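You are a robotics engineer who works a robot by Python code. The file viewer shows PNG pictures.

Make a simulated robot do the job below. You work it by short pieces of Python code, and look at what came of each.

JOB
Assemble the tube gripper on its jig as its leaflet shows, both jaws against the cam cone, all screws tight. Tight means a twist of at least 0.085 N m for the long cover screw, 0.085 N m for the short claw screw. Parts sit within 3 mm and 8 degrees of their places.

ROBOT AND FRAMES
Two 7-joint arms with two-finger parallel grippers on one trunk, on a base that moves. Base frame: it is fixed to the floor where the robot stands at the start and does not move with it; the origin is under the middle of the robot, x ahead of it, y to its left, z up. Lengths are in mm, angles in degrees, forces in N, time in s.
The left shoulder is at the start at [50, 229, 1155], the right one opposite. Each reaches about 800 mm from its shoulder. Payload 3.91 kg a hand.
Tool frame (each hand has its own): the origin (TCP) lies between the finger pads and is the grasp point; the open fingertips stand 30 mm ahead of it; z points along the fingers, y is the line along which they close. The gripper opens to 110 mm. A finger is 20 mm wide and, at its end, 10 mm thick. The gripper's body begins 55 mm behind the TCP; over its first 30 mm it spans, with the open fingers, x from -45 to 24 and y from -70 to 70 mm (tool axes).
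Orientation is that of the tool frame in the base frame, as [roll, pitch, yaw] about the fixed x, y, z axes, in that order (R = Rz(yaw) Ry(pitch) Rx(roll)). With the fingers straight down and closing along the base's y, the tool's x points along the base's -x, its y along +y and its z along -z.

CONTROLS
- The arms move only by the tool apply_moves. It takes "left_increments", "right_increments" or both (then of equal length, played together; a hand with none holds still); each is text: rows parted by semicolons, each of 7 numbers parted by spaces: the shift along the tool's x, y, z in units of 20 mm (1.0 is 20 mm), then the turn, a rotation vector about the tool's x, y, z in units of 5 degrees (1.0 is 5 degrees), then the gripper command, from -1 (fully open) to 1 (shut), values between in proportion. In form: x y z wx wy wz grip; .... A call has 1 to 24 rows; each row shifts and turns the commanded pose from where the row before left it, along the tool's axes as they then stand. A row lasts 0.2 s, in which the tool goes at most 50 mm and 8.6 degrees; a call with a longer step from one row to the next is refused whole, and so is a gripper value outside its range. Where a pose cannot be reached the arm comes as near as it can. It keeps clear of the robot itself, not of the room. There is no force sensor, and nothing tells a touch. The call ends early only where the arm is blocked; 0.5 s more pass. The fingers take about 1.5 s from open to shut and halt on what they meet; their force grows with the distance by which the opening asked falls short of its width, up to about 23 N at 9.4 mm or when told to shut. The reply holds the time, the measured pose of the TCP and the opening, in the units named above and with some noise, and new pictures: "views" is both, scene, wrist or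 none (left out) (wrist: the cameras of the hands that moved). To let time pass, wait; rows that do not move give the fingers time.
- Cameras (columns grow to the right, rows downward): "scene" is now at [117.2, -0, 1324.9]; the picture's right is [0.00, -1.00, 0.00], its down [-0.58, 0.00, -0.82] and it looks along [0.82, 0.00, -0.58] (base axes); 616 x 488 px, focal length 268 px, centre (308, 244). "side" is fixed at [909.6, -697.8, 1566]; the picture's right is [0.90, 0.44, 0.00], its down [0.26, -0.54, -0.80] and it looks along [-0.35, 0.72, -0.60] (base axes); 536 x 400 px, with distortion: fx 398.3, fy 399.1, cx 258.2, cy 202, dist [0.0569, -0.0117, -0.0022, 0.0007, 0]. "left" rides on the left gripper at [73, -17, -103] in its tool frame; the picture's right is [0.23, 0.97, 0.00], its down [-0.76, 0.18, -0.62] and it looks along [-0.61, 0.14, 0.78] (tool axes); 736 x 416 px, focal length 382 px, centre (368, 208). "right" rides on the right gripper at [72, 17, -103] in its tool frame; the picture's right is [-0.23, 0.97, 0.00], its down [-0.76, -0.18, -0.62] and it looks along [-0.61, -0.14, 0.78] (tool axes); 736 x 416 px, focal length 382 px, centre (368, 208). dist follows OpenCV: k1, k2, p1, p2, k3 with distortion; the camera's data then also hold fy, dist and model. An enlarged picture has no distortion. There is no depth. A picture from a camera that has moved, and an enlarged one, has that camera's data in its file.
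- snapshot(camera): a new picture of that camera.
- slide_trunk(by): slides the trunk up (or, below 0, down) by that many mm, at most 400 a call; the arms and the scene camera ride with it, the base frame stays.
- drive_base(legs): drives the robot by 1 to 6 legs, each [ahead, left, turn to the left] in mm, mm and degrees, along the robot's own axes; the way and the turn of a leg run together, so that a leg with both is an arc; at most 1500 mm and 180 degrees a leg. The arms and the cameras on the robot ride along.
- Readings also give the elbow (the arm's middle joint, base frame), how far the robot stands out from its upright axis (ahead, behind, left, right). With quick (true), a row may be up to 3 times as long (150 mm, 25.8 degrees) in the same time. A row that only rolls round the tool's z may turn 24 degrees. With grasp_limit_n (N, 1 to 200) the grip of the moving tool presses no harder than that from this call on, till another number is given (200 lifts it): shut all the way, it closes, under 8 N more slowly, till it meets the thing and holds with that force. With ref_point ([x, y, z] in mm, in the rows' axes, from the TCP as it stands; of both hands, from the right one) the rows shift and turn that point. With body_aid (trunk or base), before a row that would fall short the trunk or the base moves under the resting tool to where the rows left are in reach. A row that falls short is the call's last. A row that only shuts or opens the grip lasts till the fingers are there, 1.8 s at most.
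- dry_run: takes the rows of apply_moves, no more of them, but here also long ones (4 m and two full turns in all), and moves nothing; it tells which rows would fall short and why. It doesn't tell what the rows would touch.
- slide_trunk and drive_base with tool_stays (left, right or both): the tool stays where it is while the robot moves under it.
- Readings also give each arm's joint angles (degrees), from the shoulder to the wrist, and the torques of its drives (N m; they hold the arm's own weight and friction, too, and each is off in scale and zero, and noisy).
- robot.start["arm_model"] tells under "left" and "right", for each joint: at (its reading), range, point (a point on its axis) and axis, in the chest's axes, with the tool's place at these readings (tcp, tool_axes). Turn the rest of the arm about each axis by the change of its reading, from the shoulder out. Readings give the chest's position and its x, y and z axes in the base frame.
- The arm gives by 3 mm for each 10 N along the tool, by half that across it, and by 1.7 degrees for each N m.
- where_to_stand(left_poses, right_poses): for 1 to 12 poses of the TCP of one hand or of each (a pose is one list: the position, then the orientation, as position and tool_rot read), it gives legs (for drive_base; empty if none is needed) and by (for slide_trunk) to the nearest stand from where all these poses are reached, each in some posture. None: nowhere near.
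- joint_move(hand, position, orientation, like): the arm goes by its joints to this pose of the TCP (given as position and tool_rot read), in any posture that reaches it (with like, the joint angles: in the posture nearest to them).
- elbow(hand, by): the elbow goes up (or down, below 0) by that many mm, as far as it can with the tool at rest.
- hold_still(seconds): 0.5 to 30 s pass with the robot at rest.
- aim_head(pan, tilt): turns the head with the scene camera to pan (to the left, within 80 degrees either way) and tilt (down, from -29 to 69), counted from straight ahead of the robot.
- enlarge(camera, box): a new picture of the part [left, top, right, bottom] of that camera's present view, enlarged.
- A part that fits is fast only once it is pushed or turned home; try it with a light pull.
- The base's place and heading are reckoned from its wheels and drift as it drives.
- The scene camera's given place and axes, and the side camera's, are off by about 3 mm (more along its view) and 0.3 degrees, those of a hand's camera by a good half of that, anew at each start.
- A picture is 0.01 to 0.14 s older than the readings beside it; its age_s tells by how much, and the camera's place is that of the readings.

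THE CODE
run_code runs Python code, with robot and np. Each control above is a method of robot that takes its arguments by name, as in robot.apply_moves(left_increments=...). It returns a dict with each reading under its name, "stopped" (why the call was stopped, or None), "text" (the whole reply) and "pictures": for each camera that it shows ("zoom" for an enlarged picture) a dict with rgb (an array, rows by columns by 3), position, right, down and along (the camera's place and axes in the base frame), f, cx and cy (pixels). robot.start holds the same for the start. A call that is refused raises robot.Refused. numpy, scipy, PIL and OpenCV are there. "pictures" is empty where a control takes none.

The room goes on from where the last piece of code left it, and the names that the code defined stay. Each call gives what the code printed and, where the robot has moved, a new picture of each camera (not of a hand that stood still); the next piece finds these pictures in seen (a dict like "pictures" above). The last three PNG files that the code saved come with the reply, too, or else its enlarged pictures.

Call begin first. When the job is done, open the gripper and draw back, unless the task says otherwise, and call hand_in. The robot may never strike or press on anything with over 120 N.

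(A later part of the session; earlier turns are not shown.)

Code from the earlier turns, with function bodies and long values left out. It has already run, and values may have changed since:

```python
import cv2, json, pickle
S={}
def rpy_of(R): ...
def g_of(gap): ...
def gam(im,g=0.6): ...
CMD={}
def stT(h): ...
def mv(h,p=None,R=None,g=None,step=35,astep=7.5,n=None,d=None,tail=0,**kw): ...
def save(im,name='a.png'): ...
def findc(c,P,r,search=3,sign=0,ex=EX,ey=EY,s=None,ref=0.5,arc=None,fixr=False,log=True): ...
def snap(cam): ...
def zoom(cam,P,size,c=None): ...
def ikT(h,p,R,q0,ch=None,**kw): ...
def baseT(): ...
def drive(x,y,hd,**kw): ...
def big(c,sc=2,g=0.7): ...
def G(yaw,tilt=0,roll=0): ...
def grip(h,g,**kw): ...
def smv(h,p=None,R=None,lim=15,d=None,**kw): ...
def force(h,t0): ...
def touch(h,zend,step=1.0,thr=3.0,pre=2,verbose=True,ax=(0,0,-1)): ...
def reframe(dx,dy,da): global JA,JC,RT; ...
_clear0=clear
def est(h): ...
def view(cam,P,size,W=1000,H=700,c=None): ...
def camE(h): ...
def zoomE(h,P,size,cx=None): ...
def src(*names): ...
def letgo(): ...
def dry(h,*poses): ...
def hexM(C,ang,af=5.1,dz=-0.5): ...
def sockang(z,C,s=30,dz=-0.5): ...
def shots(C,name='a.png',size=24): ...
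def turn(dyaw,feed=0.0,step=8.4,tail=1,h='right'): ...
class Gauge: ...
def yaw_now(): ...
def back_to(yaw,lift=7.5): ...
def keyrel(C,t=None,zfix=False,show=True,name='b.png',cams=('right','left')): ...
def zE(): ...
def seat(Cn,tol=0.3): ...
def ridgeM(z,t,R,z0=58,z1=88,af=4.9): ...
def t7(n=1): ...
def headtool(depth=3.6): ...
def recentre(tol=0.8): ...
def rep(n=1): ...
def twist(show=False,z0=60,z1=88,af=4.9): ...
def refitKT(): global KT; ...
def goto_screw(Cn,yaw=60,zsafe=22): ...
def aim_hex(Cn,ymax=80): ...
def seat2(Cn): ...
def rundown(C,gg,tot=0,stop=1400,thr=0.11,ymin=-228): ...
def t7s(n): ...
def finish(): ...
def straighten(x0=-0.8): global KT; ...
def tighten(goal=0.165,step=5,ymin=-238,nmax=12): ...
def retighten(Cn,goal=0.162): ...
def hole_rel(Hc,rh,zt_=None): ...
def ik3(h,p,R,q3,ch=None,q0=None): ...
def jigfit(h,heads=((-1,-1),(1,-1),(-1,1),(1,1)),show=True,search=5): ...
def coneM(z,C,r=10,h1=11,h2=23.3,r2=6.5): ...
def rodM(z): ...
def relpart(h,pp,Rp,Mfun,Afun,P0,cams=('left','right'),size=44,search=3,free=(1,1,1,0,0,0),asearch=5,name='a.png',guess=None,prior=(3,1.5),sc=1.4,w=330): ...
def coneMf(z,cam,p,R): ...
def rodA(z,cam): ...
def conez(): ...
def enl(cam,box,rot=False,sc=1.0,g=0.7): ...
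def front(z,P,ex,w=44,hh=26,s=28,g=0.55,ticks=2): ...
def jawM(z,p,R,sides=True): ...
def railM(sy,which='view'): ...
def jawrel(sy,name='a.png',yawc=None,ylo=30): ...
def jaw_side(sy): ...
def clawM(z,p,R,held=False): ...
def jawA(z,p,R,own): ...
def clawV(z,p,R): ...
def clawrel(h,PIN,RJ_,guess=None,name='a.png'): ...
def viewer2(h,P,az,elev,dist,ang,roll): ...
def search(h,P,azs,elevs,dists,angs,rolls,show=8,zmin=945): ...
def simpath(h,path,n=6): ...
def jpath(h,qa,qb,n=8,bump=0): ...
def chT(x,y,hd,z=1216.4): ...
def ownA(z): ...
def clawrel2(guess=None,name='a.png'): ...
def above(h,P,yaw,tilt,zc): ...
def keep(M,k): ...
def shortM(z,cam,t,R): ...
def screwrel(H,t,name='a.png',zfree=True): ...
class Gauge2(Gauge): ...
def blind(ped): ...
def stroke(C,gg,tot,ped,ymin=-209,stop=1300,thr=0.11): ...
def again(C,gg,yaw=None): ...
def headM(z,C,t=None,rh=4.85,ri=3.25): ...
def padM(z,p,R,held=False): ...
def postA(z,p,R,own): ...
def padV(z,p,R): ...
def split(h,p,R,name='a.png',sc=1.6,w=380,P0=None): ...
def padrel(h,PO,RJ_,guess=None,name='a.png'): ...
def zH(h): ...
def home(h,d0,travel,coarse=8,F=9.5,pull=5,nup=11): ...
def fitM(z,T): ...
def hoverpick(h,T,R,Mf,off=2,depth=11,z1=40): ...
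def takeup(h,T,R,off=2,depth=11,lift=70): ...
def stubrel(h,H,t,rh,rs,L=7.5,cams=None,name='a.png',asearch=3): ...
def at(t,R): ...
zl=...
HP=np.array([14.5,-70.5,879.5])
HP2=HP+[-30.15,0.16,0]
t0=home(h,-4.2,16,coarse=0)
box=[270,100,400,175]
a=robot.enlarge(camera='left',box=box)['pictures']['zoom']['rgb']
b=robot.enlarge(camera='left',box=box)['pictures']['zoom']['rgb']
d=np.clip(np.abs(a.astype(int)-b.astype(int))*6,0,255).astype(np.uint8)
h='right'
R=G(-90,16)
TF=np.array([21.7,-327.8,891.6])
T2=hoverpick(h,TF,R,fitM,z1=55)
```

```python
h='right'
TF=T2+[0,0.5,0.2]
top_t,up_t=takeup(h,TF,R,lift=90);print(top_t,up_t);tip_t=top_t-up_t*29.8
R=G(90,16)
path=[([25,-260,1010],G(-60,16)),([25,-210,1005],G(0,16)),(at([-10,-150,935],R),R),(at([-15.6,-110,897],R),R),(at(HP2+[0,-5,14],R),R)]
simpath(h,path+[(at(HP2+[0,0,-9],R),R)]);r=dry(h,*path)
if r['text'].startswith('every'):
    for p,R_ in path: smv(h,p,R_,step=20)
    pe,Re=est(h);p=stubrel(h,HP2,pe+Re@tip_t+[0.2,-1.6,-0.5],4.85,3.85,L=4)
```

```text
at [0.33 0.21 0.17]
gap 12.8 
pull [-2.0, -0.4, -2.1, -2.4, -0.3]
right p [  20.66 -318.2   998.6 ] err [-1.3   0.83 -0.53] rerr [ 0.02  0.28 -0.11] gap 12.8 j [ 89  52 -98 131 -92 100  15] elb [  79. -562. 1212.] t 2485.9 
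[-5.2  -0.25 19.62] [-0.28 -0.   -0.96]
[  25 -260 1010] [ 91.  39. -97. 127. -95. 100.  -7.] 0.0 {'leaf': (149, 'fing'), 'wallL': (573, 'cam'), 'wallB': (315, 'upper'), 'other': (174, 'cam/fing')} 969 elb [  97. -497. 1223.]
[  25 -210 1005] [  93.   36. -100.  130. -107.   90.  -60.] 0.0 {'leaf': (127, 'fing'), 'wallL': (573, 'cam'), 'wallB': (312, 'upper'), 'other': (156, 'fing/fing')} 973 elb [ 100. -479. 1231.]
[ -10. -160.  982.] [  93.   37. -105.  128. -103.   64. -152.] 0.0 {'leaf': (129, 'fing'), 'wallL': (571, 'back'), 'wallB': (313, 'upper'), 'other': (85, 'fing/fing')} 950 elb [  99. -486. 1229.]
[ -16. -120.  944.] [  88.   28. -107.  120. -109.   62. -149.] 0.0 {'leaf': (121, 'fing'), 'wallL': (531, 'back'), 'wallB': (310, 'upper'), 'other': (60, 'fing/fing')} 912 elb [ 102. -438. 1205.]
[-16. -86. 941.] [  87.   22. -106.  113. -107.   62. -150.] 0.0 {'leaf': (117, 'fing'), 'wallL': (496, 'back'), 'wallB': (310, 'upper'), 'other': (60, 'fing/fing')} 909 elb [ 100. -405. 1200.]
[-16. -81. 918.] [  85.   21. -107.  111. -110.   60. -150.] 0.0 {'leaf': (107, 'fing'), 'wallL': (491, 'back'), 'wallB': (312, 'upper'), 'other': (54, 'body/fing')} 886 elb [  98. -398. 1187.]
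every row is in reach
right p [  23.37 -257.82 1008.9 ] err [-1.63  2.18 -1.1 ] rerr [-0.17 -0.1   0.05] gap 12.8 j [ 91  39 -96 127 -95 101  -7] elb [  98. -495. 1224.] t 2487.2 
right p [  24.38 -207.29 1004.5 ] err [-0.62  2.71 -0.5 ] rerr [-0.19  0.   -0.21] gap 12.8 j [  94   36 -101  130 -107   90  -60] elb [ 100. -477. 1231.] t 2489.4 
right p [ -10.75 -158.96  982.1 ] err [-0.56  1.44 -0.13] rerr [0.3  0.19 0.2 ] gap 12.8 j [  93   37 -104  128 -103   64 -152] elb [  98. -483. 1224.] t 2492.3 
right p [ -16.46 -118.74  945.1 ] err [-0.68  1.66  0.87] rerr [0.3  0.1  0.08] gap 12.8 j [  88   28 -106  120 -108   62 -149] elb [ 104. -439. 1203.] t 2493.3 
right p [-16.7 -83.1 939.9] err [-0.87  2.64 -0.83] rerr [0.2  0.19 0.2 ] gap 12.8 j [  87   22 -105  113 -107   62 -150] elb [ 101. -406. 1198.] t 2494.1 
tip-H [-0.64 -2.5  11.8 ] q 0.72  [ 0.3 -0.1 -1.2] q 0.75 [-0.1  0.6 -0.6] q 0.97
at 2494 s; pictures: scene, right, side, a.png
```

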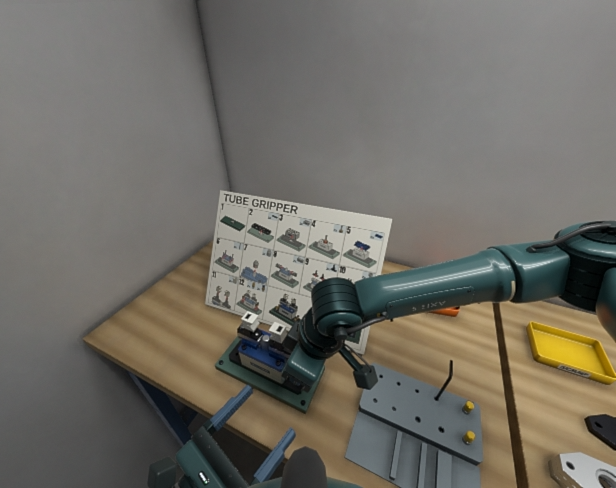

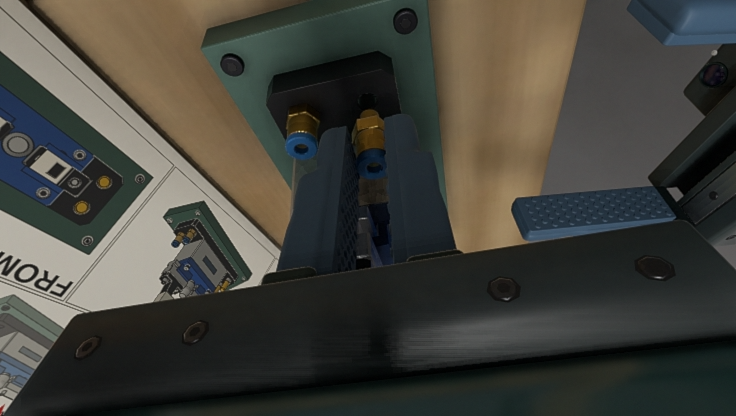

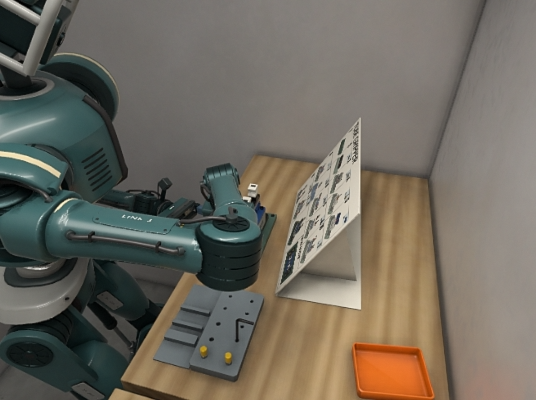

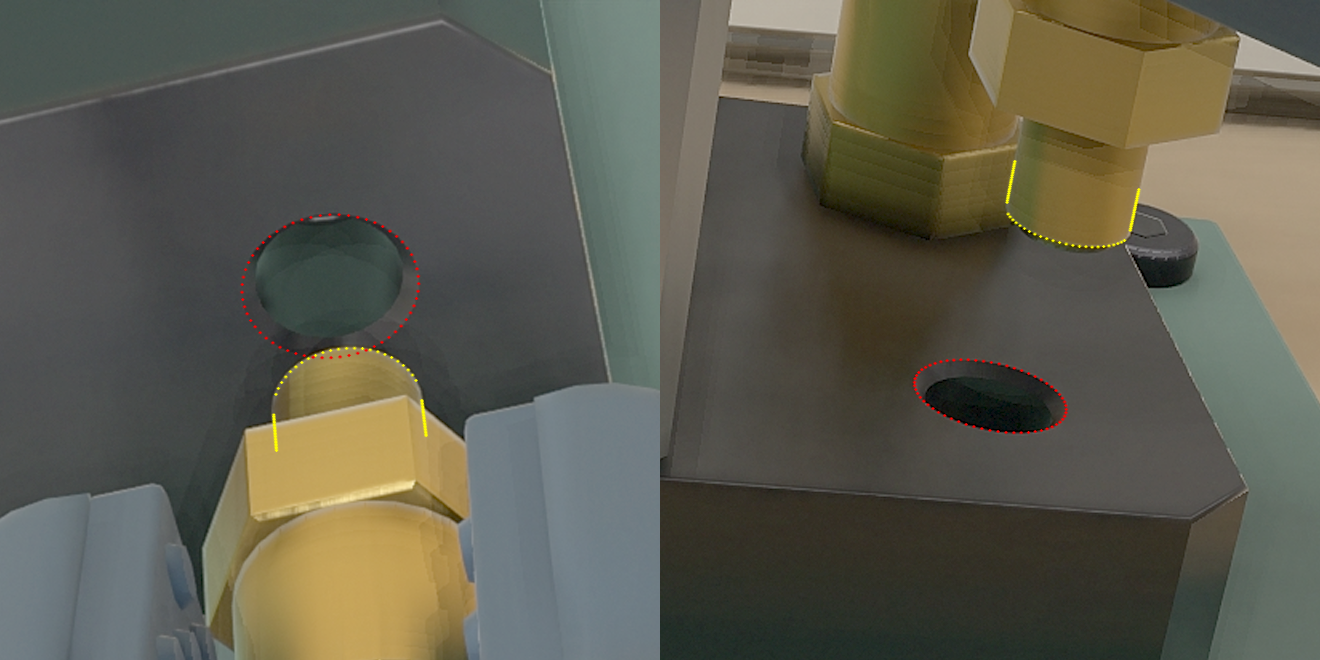

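```python
h='right'
def insert(h,H,p,rh,rs,cams=None):
    e=(H-p)*[1,1,0]+[0,0,-(p[2]-H[2]-4.5)];mv(h,d=e,step=4,tail=1);p=stubrel(h,H,p+e,rh,rs,L=4,cams=cams)
    e=(H-p)*[0.75,0.75,0]+[0,0,-(p[2]-H[2]-2.2)];mv(h,d=e,tail=1);p=stubrel(h,H,p+e,rh,rs,L=4,cams=cams)
    e=(H-p)*[0.6,0.6,0]
    if np.abs(e).max()>0.3: mv(h,d=e,tail=1);p=stubrel(h,H,p+e,rh,rs,L=4,cams=cams)
    z0=zH(h);hit=touch(h,p[2]-H[2]+4,step=0.8,thr=3.0);d0=p[2]-H[2]+zH(h)-z0;print('tip vs plate',d0);return hit,d0
hit,d0=insert(h,HP2,p,4.85,3.85)
if not hit: t0=home(h,d0,16,coarse=0,pull=4)
save(np.vstack([big(zoomE(c,HP2+[0,0,6],36),1.3,0.55) for c in ('right','left')]),'b.png')
```

```text
tip-H [-0.36 -0.27  5.47] q 0.76  [-0.4  0.4 -2.4] q 0.74 [ 0.1  0.5 -0.7] q 0.98
tip-H [-0.64 -0.28  0.79] q 0.72  [-0.1  0.1 -2.2] q 0.51 [-0.2  0.5 -0.6] q 0.81
tip-H [ 0.27 -0.11 -1.66] q 0.39  [ 0.1 -0.4 -1.1] q 0.65 [-0.   0.4 -0.6] q 1.00
touch False cmd [-14.54 -82.87 927.75] fk [-14.53 -81.61 926.45] F [-0.3 -0.3  1.5]
tip vs plate -4.237699860494899
down [(-4.3, -1.5), (-4.4, -0.4), (-6.0, -0.5), (-6.8, -0.5), (-6.8, -2.4), (-9.5, -0.8), (-9.6, -2.5), (-10.5, -0.5), (-11.3, -0.0), (-11.4, -1.8), (-11.7, 0.9), (-11.6, 4.8), (-11.6, 2.1), (-11.8, 6.7), (-11.8, 8.3), (-11.7, 10.5)] [-0.5 -1.7 10.5]
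up [(-11.6, 5.1), (-11.7, 5.6), (-11.5, 5.8), (-11.6, 0.9), (-11.6, -2.6), (-11.6, 1.5), (-11.0, -3.3), (-11.1, -7.4)]
at 2506 s; pictures: scene, right, side, a.png, b.png
```

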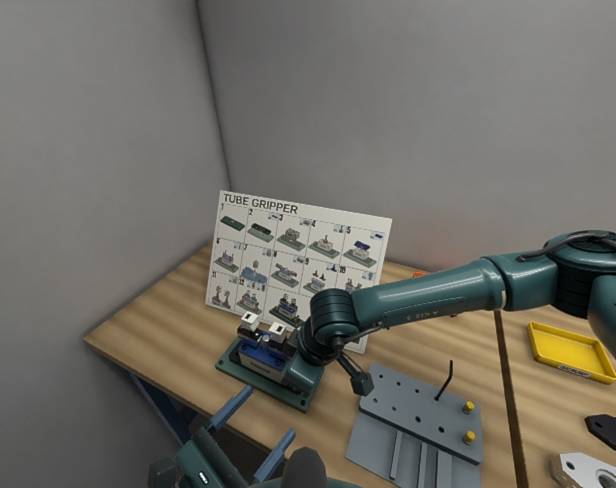

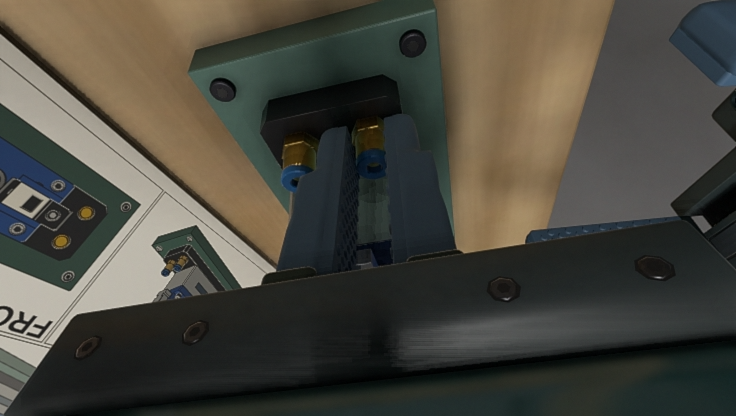

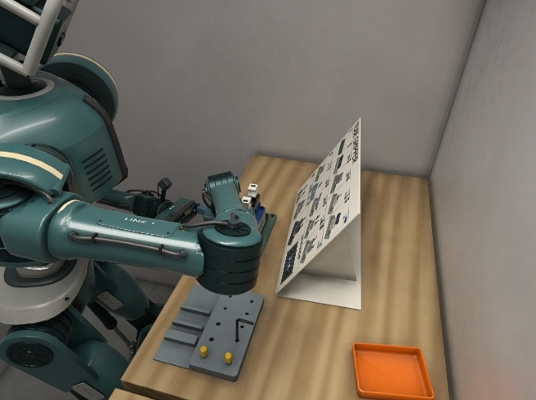

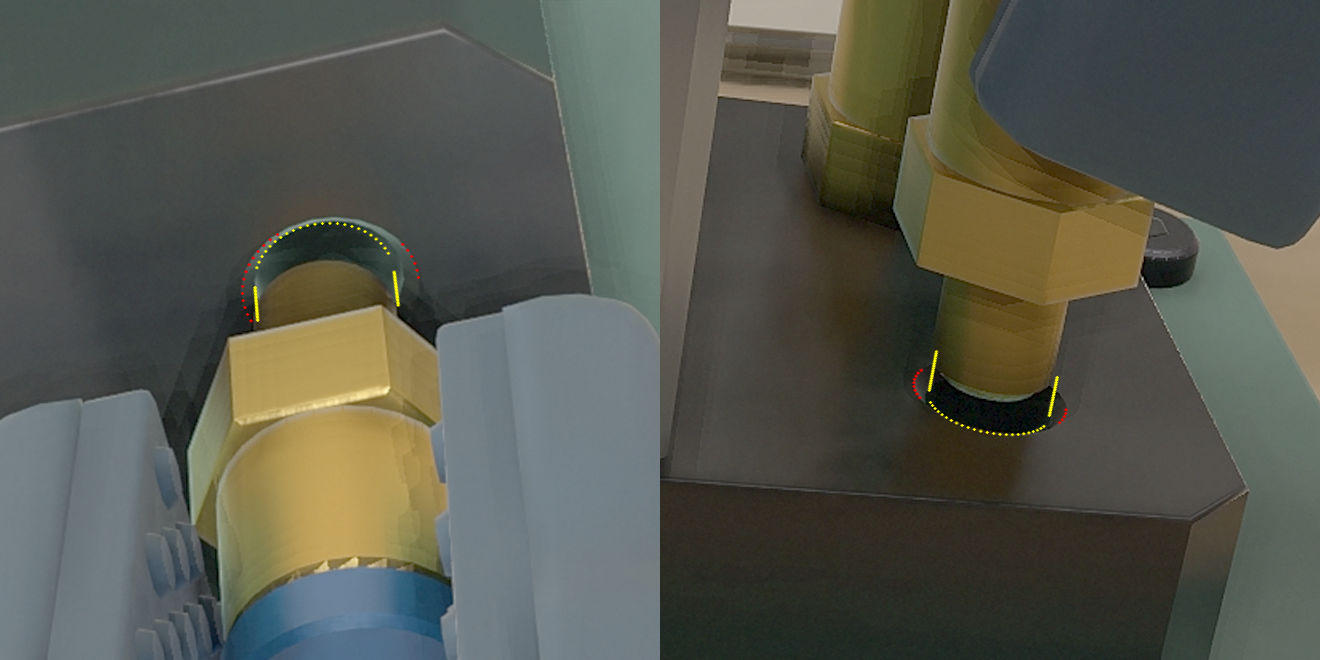

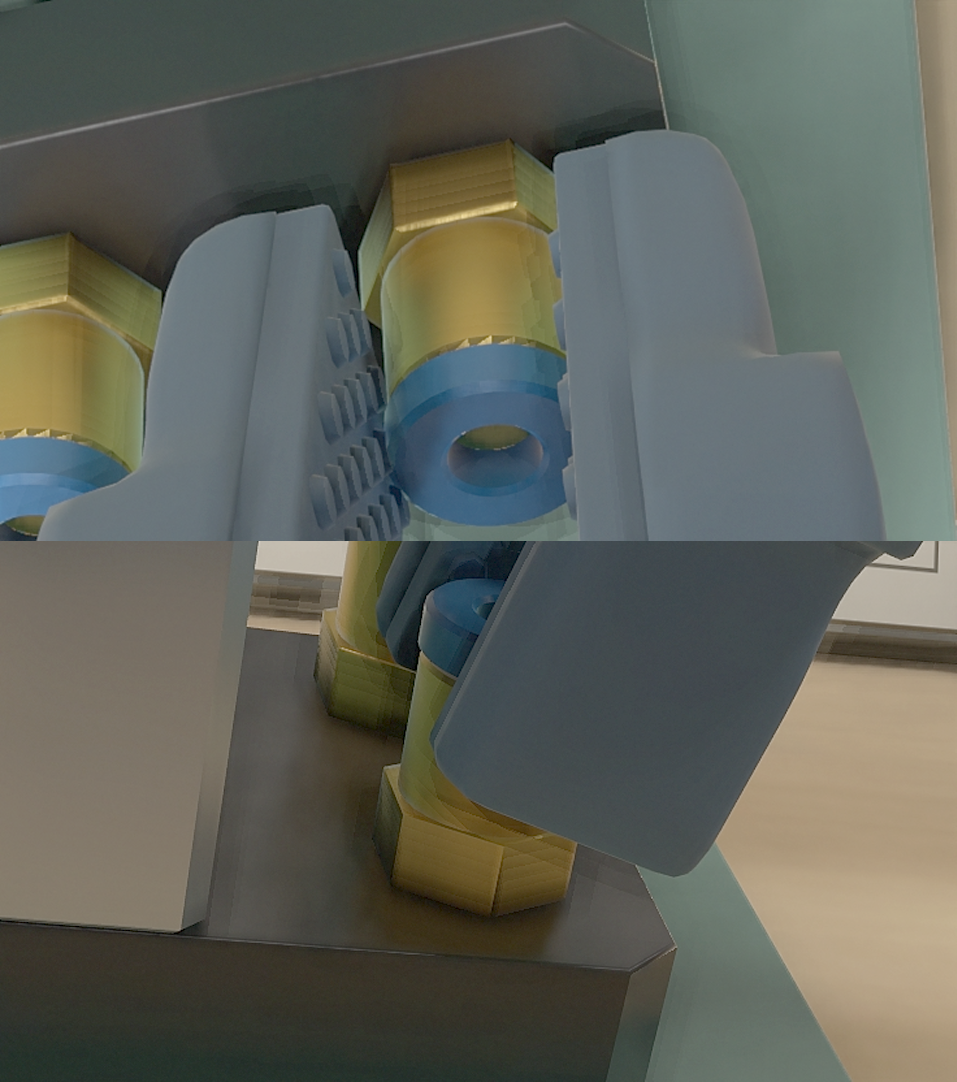

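```python
h='right';R=G(90,16)
mv(h,d=[0,0,-3.2],step=1.1,tail=1);print(force(h,t0))
grip(h,g_of(18.5));mv(h,d=-R[:,2]*22,step=7);smv(h,d=[0,-50,30],step=20)
save(big(view('left',[0,-70,890],60,1030,600),1,0.55))
smv(h,[20,-220,1020],G(0,16),step=25);smv(h,[-10,-330,1060],G(-80,10),step=25)
Rs=G(-90,16);ql=np.array(S['left_joint angles'],float)
RP=[(np.array([15,72,890.])-Rs@[0,0,30],Rs),(np.array([-15,72,890.])-Rs@[0,0,30],Rs),(np.array([0,120,1060.])-Rs@[0,0,30],Rs),(np.array([22,-362,880.])-Rs@[0,0,30],Rs),(np.array([71,-362,880.])-Rs@[0,0,30],Rs),(np.array([22,-362,990.])-Rs@[0,0,30],Rs)]
for x,y,hd in [(-352,-200,30),(-365,-175,30),(-365,-150,25),(-370,-150,30),(-365,-200,35),(-360,-120,20)]:
    ch=chT(x,y,hd);t=''
    for p,R_ in RP:
        q0=np.array([88,30,-98,110,-95,95,20.]);q,e,pts=ikT('right',p,R_,q0,ch,w=0.02,margin=2);t+=' [%d %d %d %d l%d e%.0f]'%(q[1],q[3],q[5],q[6],_clear0('right',q,ch,40)['leaf'][0],e)
    p,R_=viewer2('left',[0,70,888],0,23,245,27,180);q,e,pts=ikT('left',p,R_,ql,ch,w=0.02,margin=2)
    print(x,y,hd,t,'| left',np.round(q).astype(int),round(e),_clear0('left',q,ch,90)['wallL'])
```

```text
[ 0.3   2.09 -1.67]
gap 18.7 
right p [ -15.66 -136.06  970.  ] err [-1.12  2.87  0.7 ] rerr [0.2  0.1  0.08] gap 18.7 j [  91   32 -104  124 -105   64 -150] elb [ 105. -459. 1215.] t 2510.3 
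right p [  21.4  -218.27 1019.1 ] err [ 1.4   1.73 -0.9 ] rerr [0.19 0.1  0.  ] gap 18.7 j [  95   38  -98  133 -104   92  -60] elb [  97. -488. 1232.] t 2513.1 
right p [  -9.57 -330.08 1058.3 ] err [ 0.43 -0.08 -1.7 ] rerr [ 0.08  0.11 -0.27] gap 18.7 j [ 99  57 -91 141 -81 100   9] elb [  63. -586. 1243.] t 2515.7 
-352 -200 30  [-9 55 95 6 l59 e0] [-10 59 95 11 l85 e0] [-20 39 109 0 l152 e1] [75 137 87 5 l133 e0] [75 128 86 -3 l99 e0] [80 141 102 2 l175 e6] | left [ -37    8  -12  121  -57   19 -124] 0 (322, 'fing')
-365 -175 30  [-3 62 94 7 l59 e0] [-4 67 94 12 l85 e0] [-14 49 109 4 l152 e0] [81 136 86 -1 l133 e0] [79 126 85 -9 l99 e0] [87 141 103 -5 l180 e2] | left [ -37    5  -16  121  -59   17 -126] 0 (322, 'fing')
-365 -150 25  [-6 64 94 6 l59 e0] [-6 68 95 11 l85 e0] [-15 52 109 3 l152 e0] [79 133 86 -6 l133 e0] [76 124 85 -13 l99 e0] [84 139 103 -9 l181 e0] | left [ -43   -2  -13  122  -58   21 -133] 0 (303, 'upper')
-370 -150 30  [1 70 94 9 l59 e0] [0 74 94 15 l85 e0] [-7 59 109 7 l152 e0] [87 135 85 -6 l133 e0] [84 126 84 -13 l99 e0] [93 141 103 -11 l181 e1] | left [ -38    2  -18  120  -61   17 -129] 0 (309, 'upper')
-365 -200 35  [-1 61 94 8 l59 e0] [-2 65 94 13 l85 e0] [-12 46 109 4 l152 e0] [83 138 86 3 l133 e0] [83 129 85 -4 l99 e0] [88 141 103 -1 l171 e9] | left [ -29   12  -19  118  -59   14 -120] 0 (322, 'fing')
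-360 -120 20  [-6 68 94 6 l59 e0] [-7 72 95 11 l85 e0] [-16 57 109 4 l152 e0] [77 131 86 -11 l133 e0] [74 122 85 -18 l99 e0] [82 137 102 -15 l181 e0] | left [ -50  -10  -11  123  -55   26 -142] 0 (270, 'upper')
at 2516 s; pictures: scene, right, side, a.png
```

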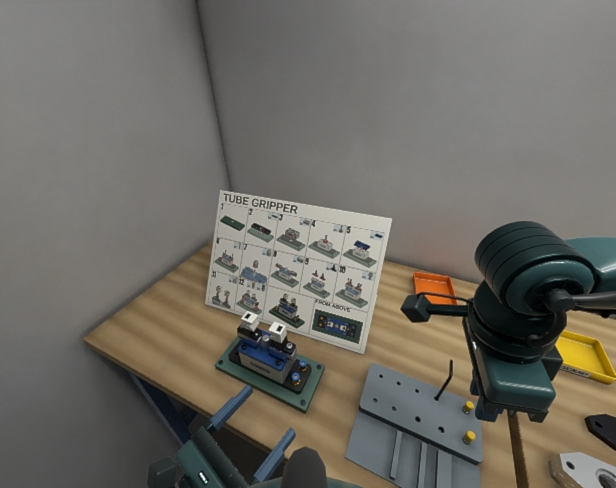

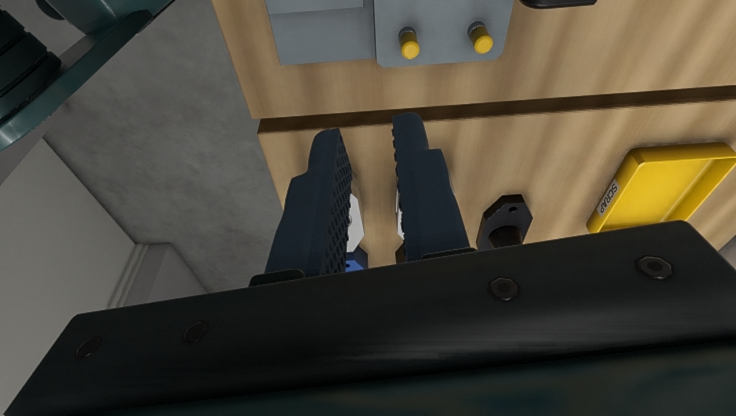

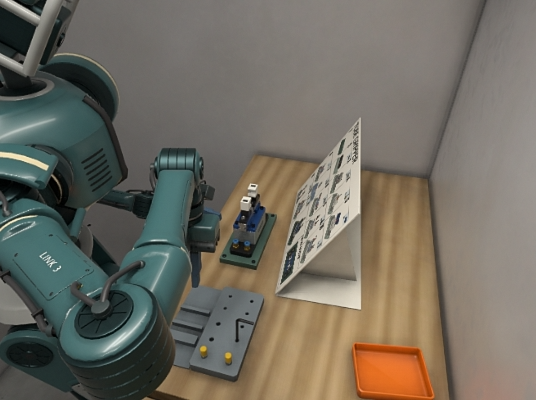

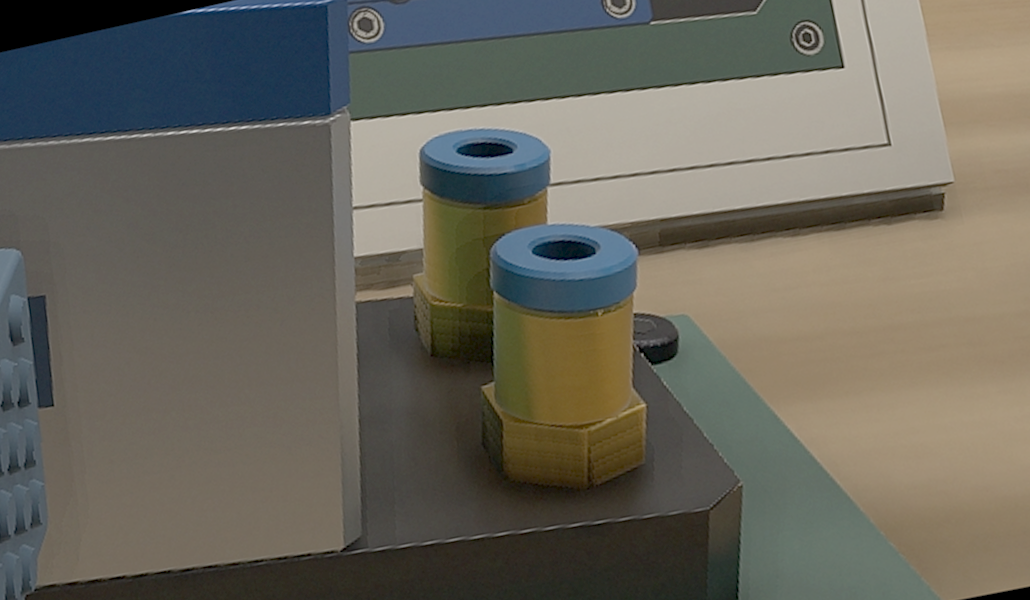

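```python
drive(-365,-150,baseT()[2]);stT('left');stT('right')
pv,Rv=viewer2('left',[0,70,888],0,23,245,27,180);r=dry('left',(pv,Rv))
if r['text'].startswith('every'): smv('left',pv,Rv,step=15)
h='right'
smv(h,[-5,-120,1085],G(-45,0),step=30);smv(h,[10,-20,1085],G(0,0),step=30)
print(jigfit('right',heads=((-1,-1),(-1,1)),search=6))
zl=zoomE('left',[0,70,880],50);save(big(zl,1.4,0.55),'b.png')
for x in (-15,15): print(findc(zl,[x,69.7,879.5],3.86,search=6,sign=-1))
```

```text
base [-364.4 -149.    24.9] took 1.8  
left p [-131.62   48.48  918.  ] err [0. 0. 0.] rerr [0. 0. 0.] gap 89.9 j [ -40   14  -14  122  -57   24 -123] elb [-607.   69.  972.] t 2517.5 
right p [ -24.55 -225.74 1059.  ] err [0. 0. 0.] rerr [0. 0. 0.] gap 18.7 j [ 99  57 -91 141 -81 100   9] elb [  47. -488. 1245.] t 2517.5 
left hand would fall short: row 1 (row 1: the arm would meet the robot's body; short by 10.0 mm and 10.0 degrees; no clear posture reaches the last pose from here; it does with the base -71.0 mm ahead and 71.0 to the left; it does with the tool turned by [2.0, -10.0, -11.0] degrees about the base axes; with body_aid the robot looks for a place from which the rows are in reach)
right p [  -6.65 -120.74 1084.1 ] err [-1.65 -0.74 -0.9 ] rerr [-0.07  0.07  0.15] gap 18.7 j [ 96  42 -85 126 -80  95 -25] elb [  77. -408. 1245.] t 2519.1 
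right p [   9.32  -18.48 1083.9 ] err [-0.68  1.52 -1.1 ] rerr [ 0.   -0.1   0.05] gap 18.7 j [ 95  24 -85 107 -84  96 -72] elb [  84. -310. 1243.] t 2520.9 
Traceback (most recent call last):
  File "code310", line 7, in <module>
    print(jigfit('right',heads=((-1,-1),(-1,1)),search=6))
          ~~~~~~^^^^^^^^^^^^^^^^^^^^^^^^^^^^^^^^^^^^^^^^^
  File "code165", line 9, in jigfit
    p,R=efit(prs,PCr,np.eye(3),free=(1,1,1,0,0,1),search=search,prior=(3,1.5))
        ~~~~^^^^^^^^^^^^^^^^^^^^^^^^^^^^^^^^^^^^^^^^^^^^^^^^^^^^^^^^^^^^^^^^^^
  File "code96", line 45, in efit
    x=least_squares(res,x,loss='linear' if it==0 and search>0 else 'soft_l1').x
      ~~~~~~~~~~~~~^^^^^^^^^^^^^^^^^^^^^^^^^^^^^^^^^^^^^^^^^^^^^^^^^^^^^^^^^^
  File "code96", line 43, in res
    pp,RR=mk(x);out=np.concatenate([w*((proj(z,M[0]@RR.T+pp)-uv)*n).sum(1)*k for z,M,uv,n,w,k in ob])
                    ~~~~~~~~~~~~~~^^^^^^^^^^^^^^^^^^^^^^^^^^^^^^^^^^^^^^^^^^^^^^^^^^^^^^^^^^^^^^^^^^^
ValueError: need at least one array to concatenate
at 2521 s; pictures: scene, right, left, side
```

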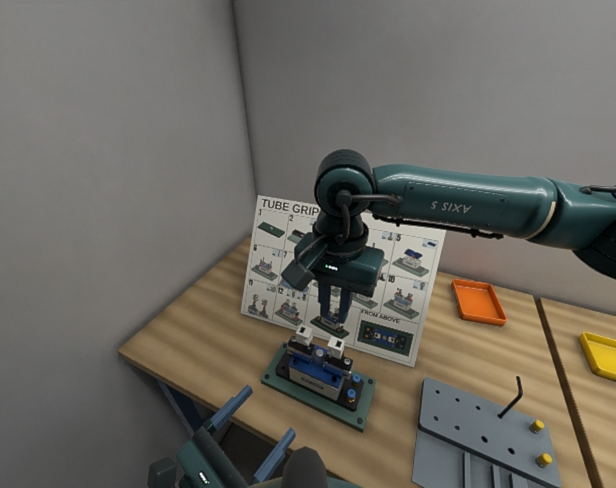

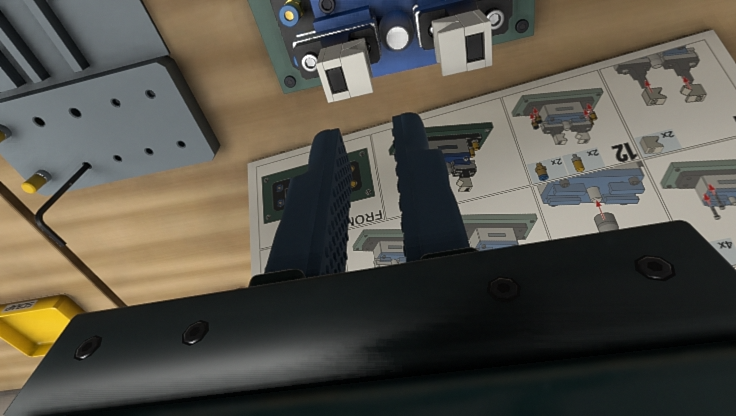

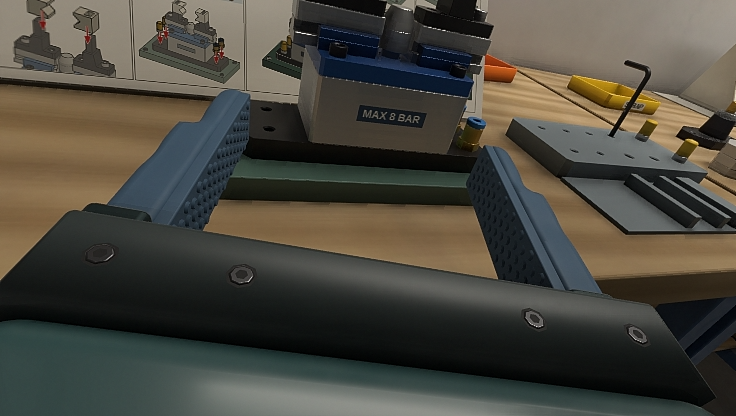

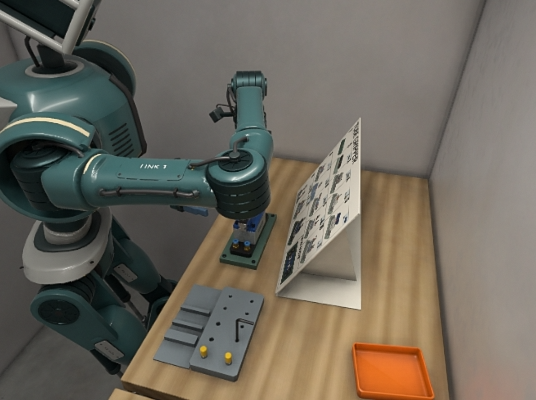

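```python
pv,Rv=viewer2('left',[0,70,888],-12,23,245,27,180);r=dry('left',(pv,Rv))
if r['text'].startswith('every'): smv('left',pv,Rv,step=15)
h='right'
smv(h,[-40,-10,1075],G(0,0),step=20)
print(jigfit('right',heads=((-1,-1),(-1,1)),search=6))
zl=zoomE('left',[0,70,880],50);save(big(zl,1.4,0.55),'b.png')
for x in (-15,15): print(findc(zl,[x,69.7,879.5],3.86,search=6,sign=-1))
```

```text
every row is in reach
left p [-118.52   77.34  918.2 ] err [-0.52 -0.26 -0.19] rerr [ 0.17 -0.23 -0.14] gap 89.9 j [ -37   14  -12  121  -56   23 -121] elb [-596.   79.  962.] t 2522.1 
right p [ -41.2   -10.79 1075.1 ] err [-1.2  -0.79  0.1 ] rerr [-0.1  -0.1   0.05] gap 18.7 j [ 94  19 -85 112 -84  94 -62] elb [  81. -282. 1239.] t 2523.2 
efit [  0.71  -0.48 931.52] [ 0.    0.   -0.97] q 0.63
(array([ 1.  , -0.04,  0.99]), -0.9706826069623654)
(array([-11.23,  67.83, 879.5 ]), 3.8832473210003156, 0.9111111111111111)
(array([ 19.24,  67.66, 879.5 ]), 3.869406570352648, 0.7888888888888889)
at 2523 s; pictures: scene, right, left, side, a.png, b.png
```

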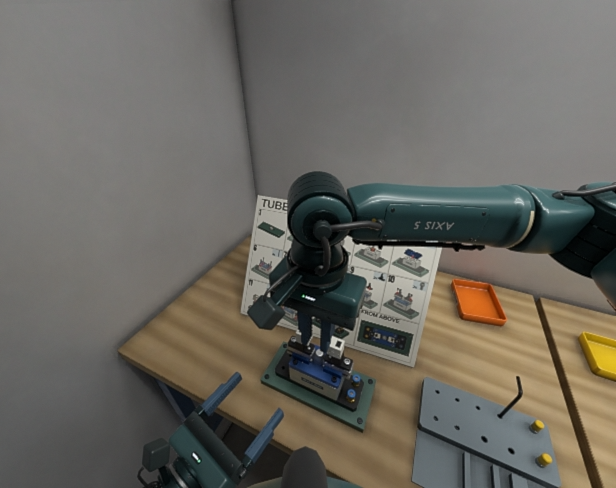

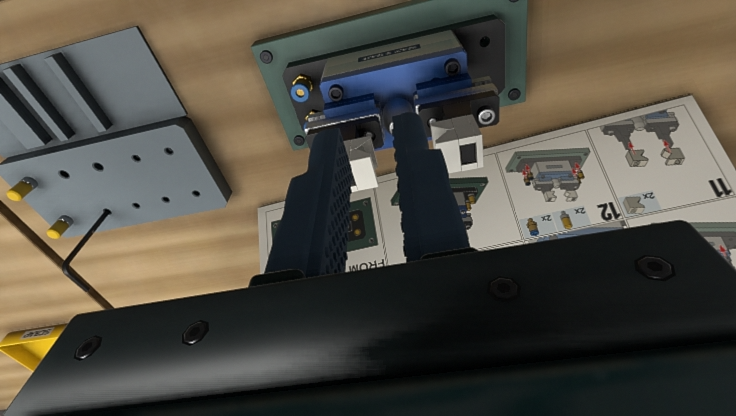

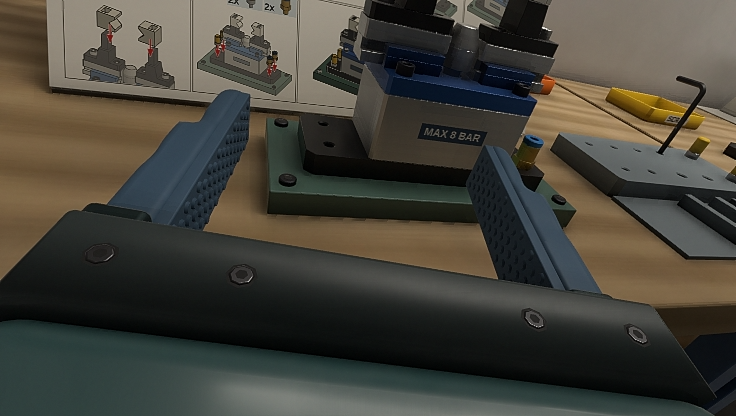

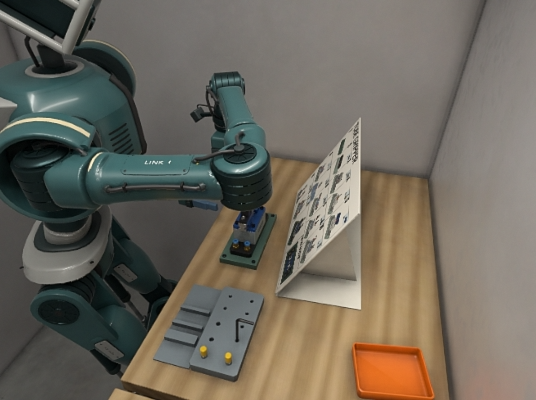

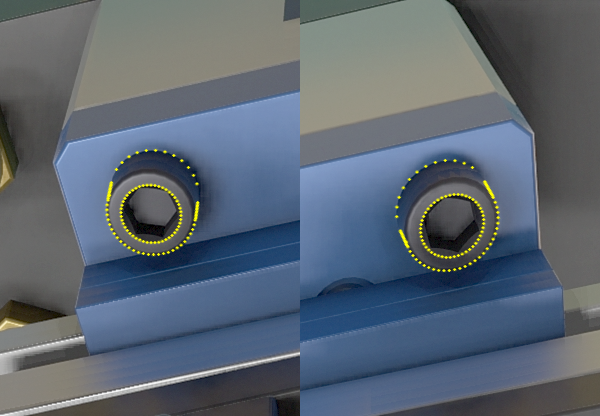

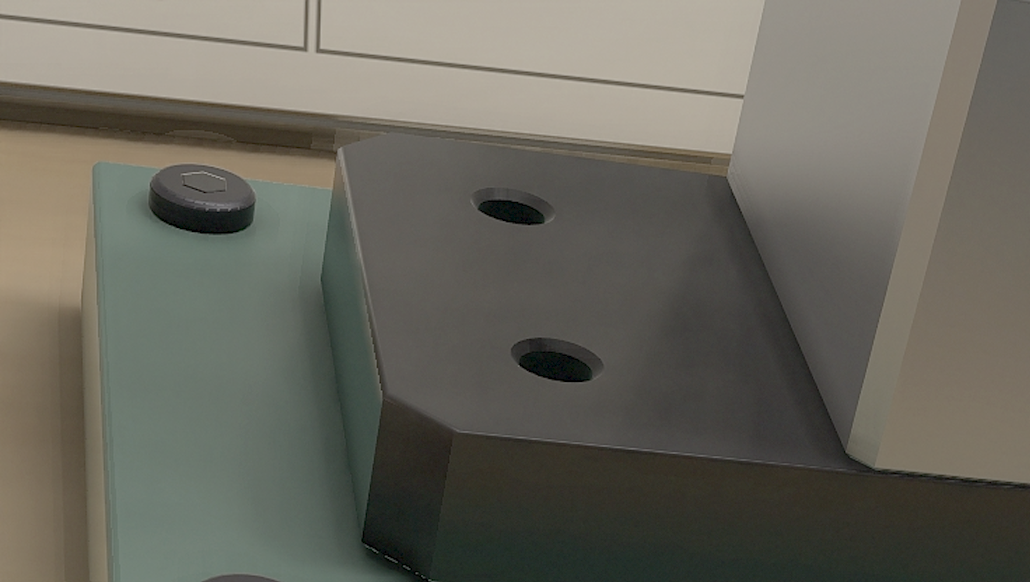

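```python
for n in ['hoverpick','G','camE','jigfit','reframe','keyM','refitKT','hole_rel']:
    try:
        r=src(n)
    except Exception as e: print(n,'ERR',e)
stT('right');stT('left')
```

```text
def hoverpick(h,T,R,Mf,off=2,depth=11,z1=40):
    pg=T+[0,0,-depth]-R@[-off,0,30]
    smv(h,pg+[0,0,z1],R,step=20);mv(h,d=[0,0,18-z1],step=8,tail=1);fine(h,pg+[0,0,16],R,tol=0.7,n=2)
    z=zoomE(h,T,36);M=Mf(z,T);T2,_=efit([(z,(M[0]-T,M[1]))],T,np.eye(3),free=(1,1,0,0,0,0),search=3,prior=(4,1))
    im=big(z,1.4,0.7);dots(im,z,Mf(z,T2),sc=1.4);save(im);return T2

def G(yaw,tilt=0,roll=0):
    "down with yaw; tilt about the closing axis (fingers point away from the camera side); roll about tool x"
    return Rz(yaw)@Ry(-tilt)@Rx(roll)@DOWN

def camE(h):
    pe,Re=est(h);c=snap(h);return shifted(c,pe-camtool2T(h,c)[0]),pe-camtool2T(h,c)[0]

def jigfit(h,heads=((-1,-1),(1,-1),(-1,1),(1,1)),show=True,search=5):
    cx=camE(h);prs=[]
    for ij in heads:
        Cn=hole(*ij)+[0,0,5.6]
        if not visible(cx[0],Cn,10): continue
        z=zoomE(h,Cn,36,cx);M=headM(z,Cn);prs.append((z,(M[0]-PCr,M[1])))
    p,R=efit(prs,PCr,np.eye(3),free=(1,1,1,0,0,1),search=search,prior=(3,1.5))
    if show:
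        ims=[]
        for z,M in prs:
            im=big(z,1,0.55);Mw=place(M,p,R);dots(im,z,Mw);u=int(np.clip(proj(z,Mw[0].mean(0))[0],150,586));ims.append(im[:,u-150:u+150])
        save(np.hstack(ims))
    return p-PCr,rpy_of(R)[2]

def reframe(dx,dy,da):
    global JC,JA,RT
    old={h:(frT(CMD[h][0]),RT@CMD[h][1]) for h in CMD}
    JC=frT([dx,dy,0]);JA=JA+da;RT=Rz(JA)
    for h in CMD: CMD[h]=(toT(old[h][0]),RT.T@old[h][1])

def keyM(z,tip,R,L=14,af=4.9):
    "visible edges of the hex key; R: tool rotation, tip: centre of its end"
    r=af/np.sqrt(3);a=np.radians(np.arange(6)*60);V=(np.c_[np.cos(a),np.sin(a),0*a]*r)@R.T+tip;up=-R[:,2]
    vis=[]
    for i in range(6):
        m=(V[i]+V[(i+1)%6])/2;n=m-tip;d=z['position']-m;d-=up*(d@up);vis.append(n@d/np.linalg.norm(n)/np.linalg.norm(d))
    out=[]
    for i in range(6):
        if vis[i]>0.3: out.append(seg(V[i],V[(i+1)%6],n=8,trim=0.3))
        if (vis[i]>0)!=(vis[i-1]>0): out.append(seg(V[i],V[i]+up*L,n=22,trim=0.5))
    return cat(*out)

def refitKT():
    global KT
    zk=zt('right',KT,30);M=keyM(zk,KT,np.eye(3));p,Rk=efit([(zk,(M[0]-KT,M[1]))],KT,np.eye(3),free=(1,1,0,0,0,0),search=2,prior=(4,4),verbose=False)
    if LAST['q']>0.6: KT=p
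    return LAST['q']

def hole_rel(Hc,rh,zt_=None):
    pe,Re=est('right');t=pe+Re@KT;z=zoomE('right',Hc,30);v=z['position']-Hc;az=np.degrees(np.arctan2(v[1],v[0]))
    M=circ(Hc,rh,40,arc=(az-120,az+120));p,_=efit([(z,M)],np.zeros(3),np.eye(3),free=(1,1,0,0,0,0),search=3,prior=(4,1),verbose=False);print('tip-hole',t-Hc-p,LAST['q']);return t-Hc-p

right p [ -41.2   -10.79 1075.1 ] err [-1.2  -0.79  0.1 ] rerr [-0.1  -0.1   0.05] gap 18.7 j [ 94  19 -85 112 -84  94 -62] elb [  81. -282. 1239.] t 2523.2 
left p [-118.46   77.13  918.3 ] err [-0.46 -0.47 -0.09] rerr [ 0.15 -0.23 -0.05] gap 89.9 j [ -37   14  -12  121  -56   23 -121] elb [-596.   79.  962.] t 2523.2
at 2523 s; pictures: none, as the robot has not moved
```

```python
a=view('side',[20,-200,880],500,900,600);b=view('scene',[20,-200,880],500,900,600)
save(np.hstack([big(a,1,0.7),big(b,1,0.7)]),'a.png')
l=snap('left');r=snap('right');save(np.hstack([big(l,1,0.7),big(r,1,0.7)]),'b.png')
```

```text
at 2523 s; pictures: a.png, b.png
```

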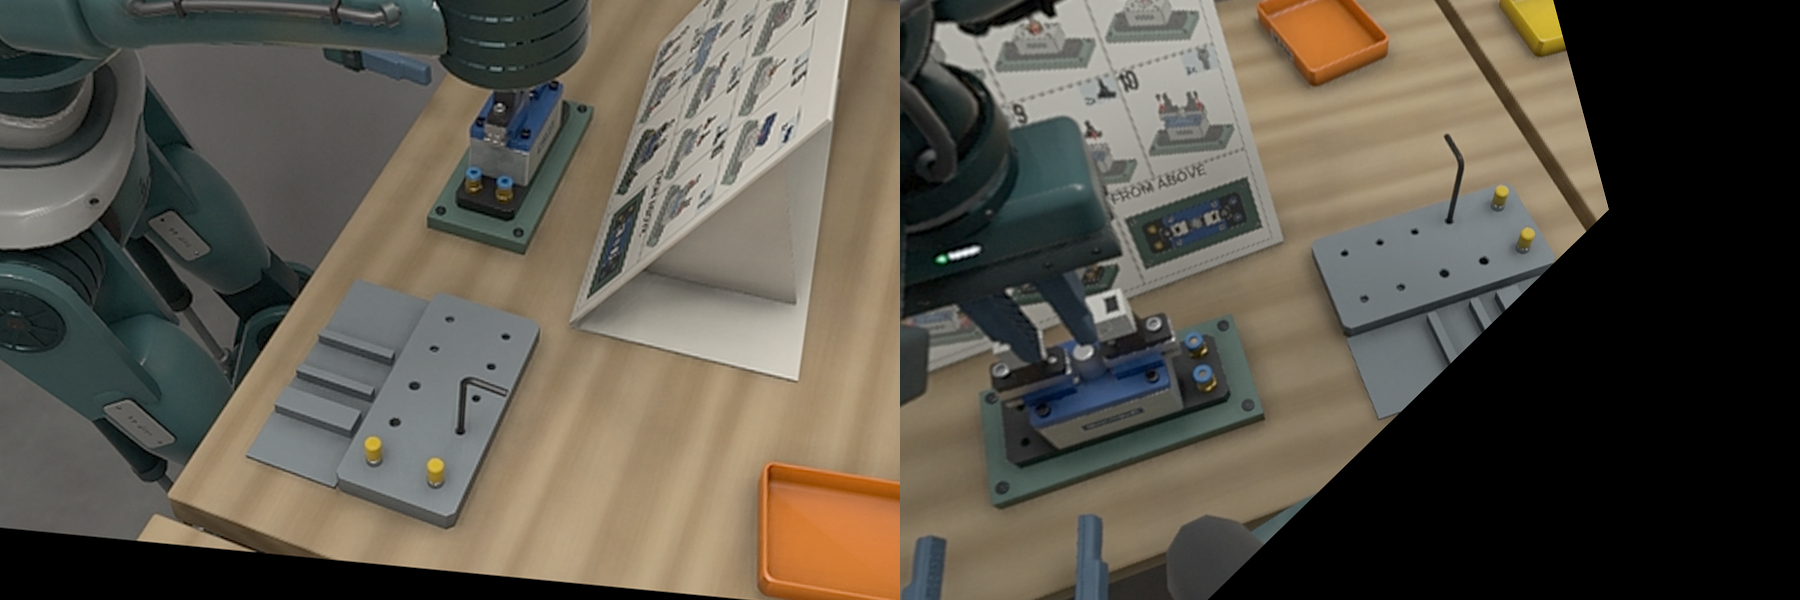

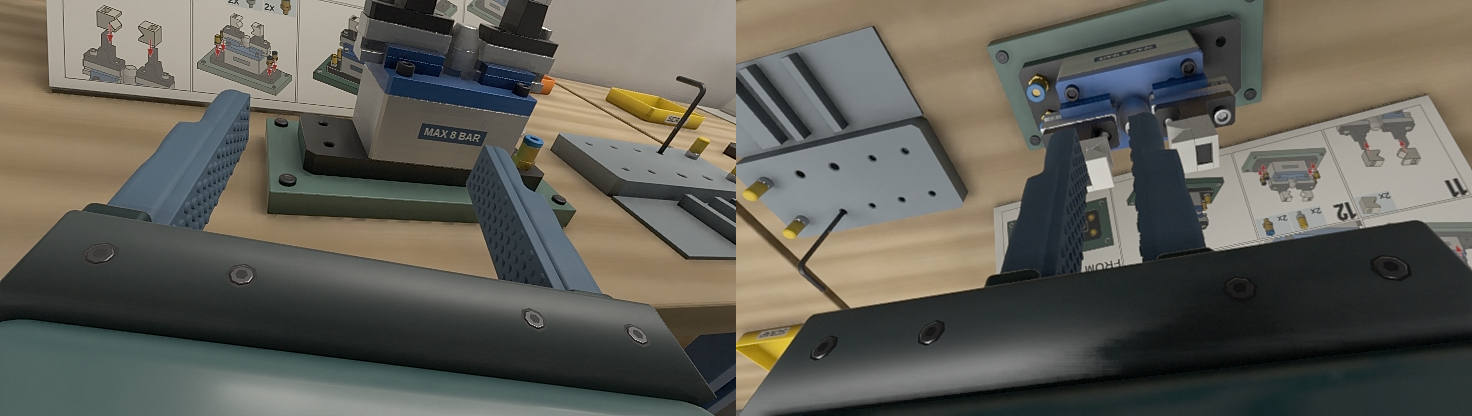

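```python
reframe(1,0,-0.6)
print(CMD['right'][0],rpy_of(CMD['right'][1]))
z1=zoomE('right',[46,-365,885],110)
z2=zoom('side',[46,-365,885],110)
r=robot.enlarge(camera='left',box=[180,0,330,100])
im3=r['pictures']['zoom']['rgb']
save(np.hstack([cv2.resize(big(z1,1,0.7),None,fx=500/z1['rgb'].shape[0],fy=500/z1['rgb'].shape[0]),cv2.resize(big(z2,1,0.7),None,fx=500/z2['rgb'].shape[0],fy=500/z2['rgb'].shape[0])]),'a.png')
z3=view('scene',[110,-110,880],170,1000,700)
save(np.hstack([cv2.resize(im3,None,fx=700/im3.shape[0],fy=700/im3.shape[0]),big(z3,1,0.7)]),'b.png')
```

```text
[ -40.89  -10.43 1075.  ] [ 180.     0.  -179.4]
at 2523 s; pictures: a.png
```

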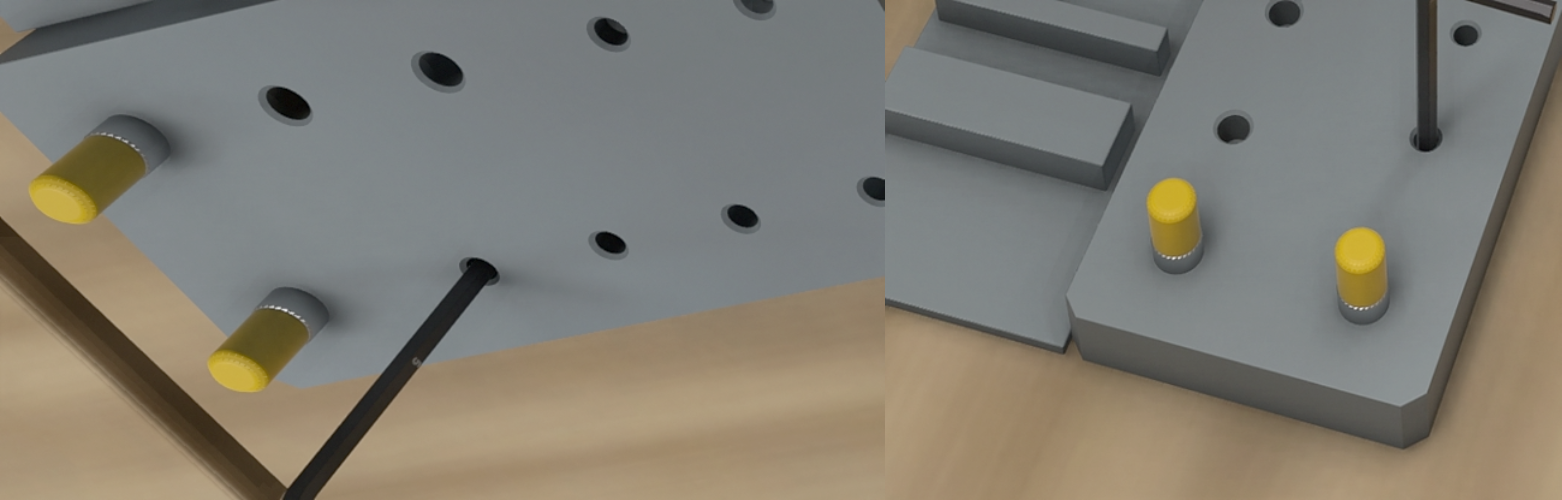

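```python
save(np.hstack([cv2.resize(im3,None,fx=600/im3.shape[0],fy=600/im3.shape[0])[:,:900],cv2.resize(big(z3,1,0.7),None,fx=600/700,fy=600/700)]),'c.png')
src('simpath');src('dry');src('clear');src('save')
```

```text
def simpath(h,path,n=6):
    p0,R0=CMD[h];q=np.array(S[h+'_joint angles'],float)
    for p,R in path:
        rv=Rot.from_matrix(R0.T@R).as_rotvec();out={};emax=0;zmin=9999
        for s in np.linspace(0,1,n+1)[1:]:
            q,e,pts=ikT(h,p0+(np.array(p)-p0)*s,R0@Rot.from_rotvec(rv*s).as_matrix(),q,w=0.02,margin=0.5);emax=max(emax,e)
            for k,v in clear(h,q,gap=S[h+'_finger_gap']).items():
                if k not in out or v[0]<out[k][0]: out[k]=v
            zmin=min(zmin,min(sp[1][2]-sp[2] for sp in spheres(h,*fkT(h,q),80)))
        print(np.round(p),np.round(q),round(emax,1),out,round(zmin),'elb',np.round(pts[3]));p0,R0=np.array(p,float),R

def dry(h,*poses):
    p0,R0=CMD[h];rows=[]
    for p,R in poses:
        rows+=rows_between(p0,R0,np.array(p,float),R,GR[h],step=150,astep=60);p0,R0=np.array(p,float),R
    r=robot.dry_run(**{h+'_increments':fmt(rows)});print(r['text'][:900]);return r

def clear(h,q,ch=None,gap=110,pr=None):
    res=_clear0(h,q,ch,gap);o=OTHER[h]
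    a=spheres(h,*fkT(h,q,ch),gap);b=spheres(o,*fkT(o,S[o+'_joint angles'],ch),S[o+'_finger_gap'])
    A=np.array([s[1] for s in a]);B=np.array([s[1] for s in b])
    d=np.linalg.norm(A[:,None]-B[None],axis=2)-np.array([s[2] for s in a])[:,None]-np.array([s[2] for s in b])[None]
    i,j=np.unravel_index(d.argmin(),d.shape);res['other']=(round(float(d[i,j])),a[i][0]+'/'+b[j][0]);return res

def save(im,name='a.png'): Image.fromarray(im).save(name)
at 2523 s; pictures: c.png
```

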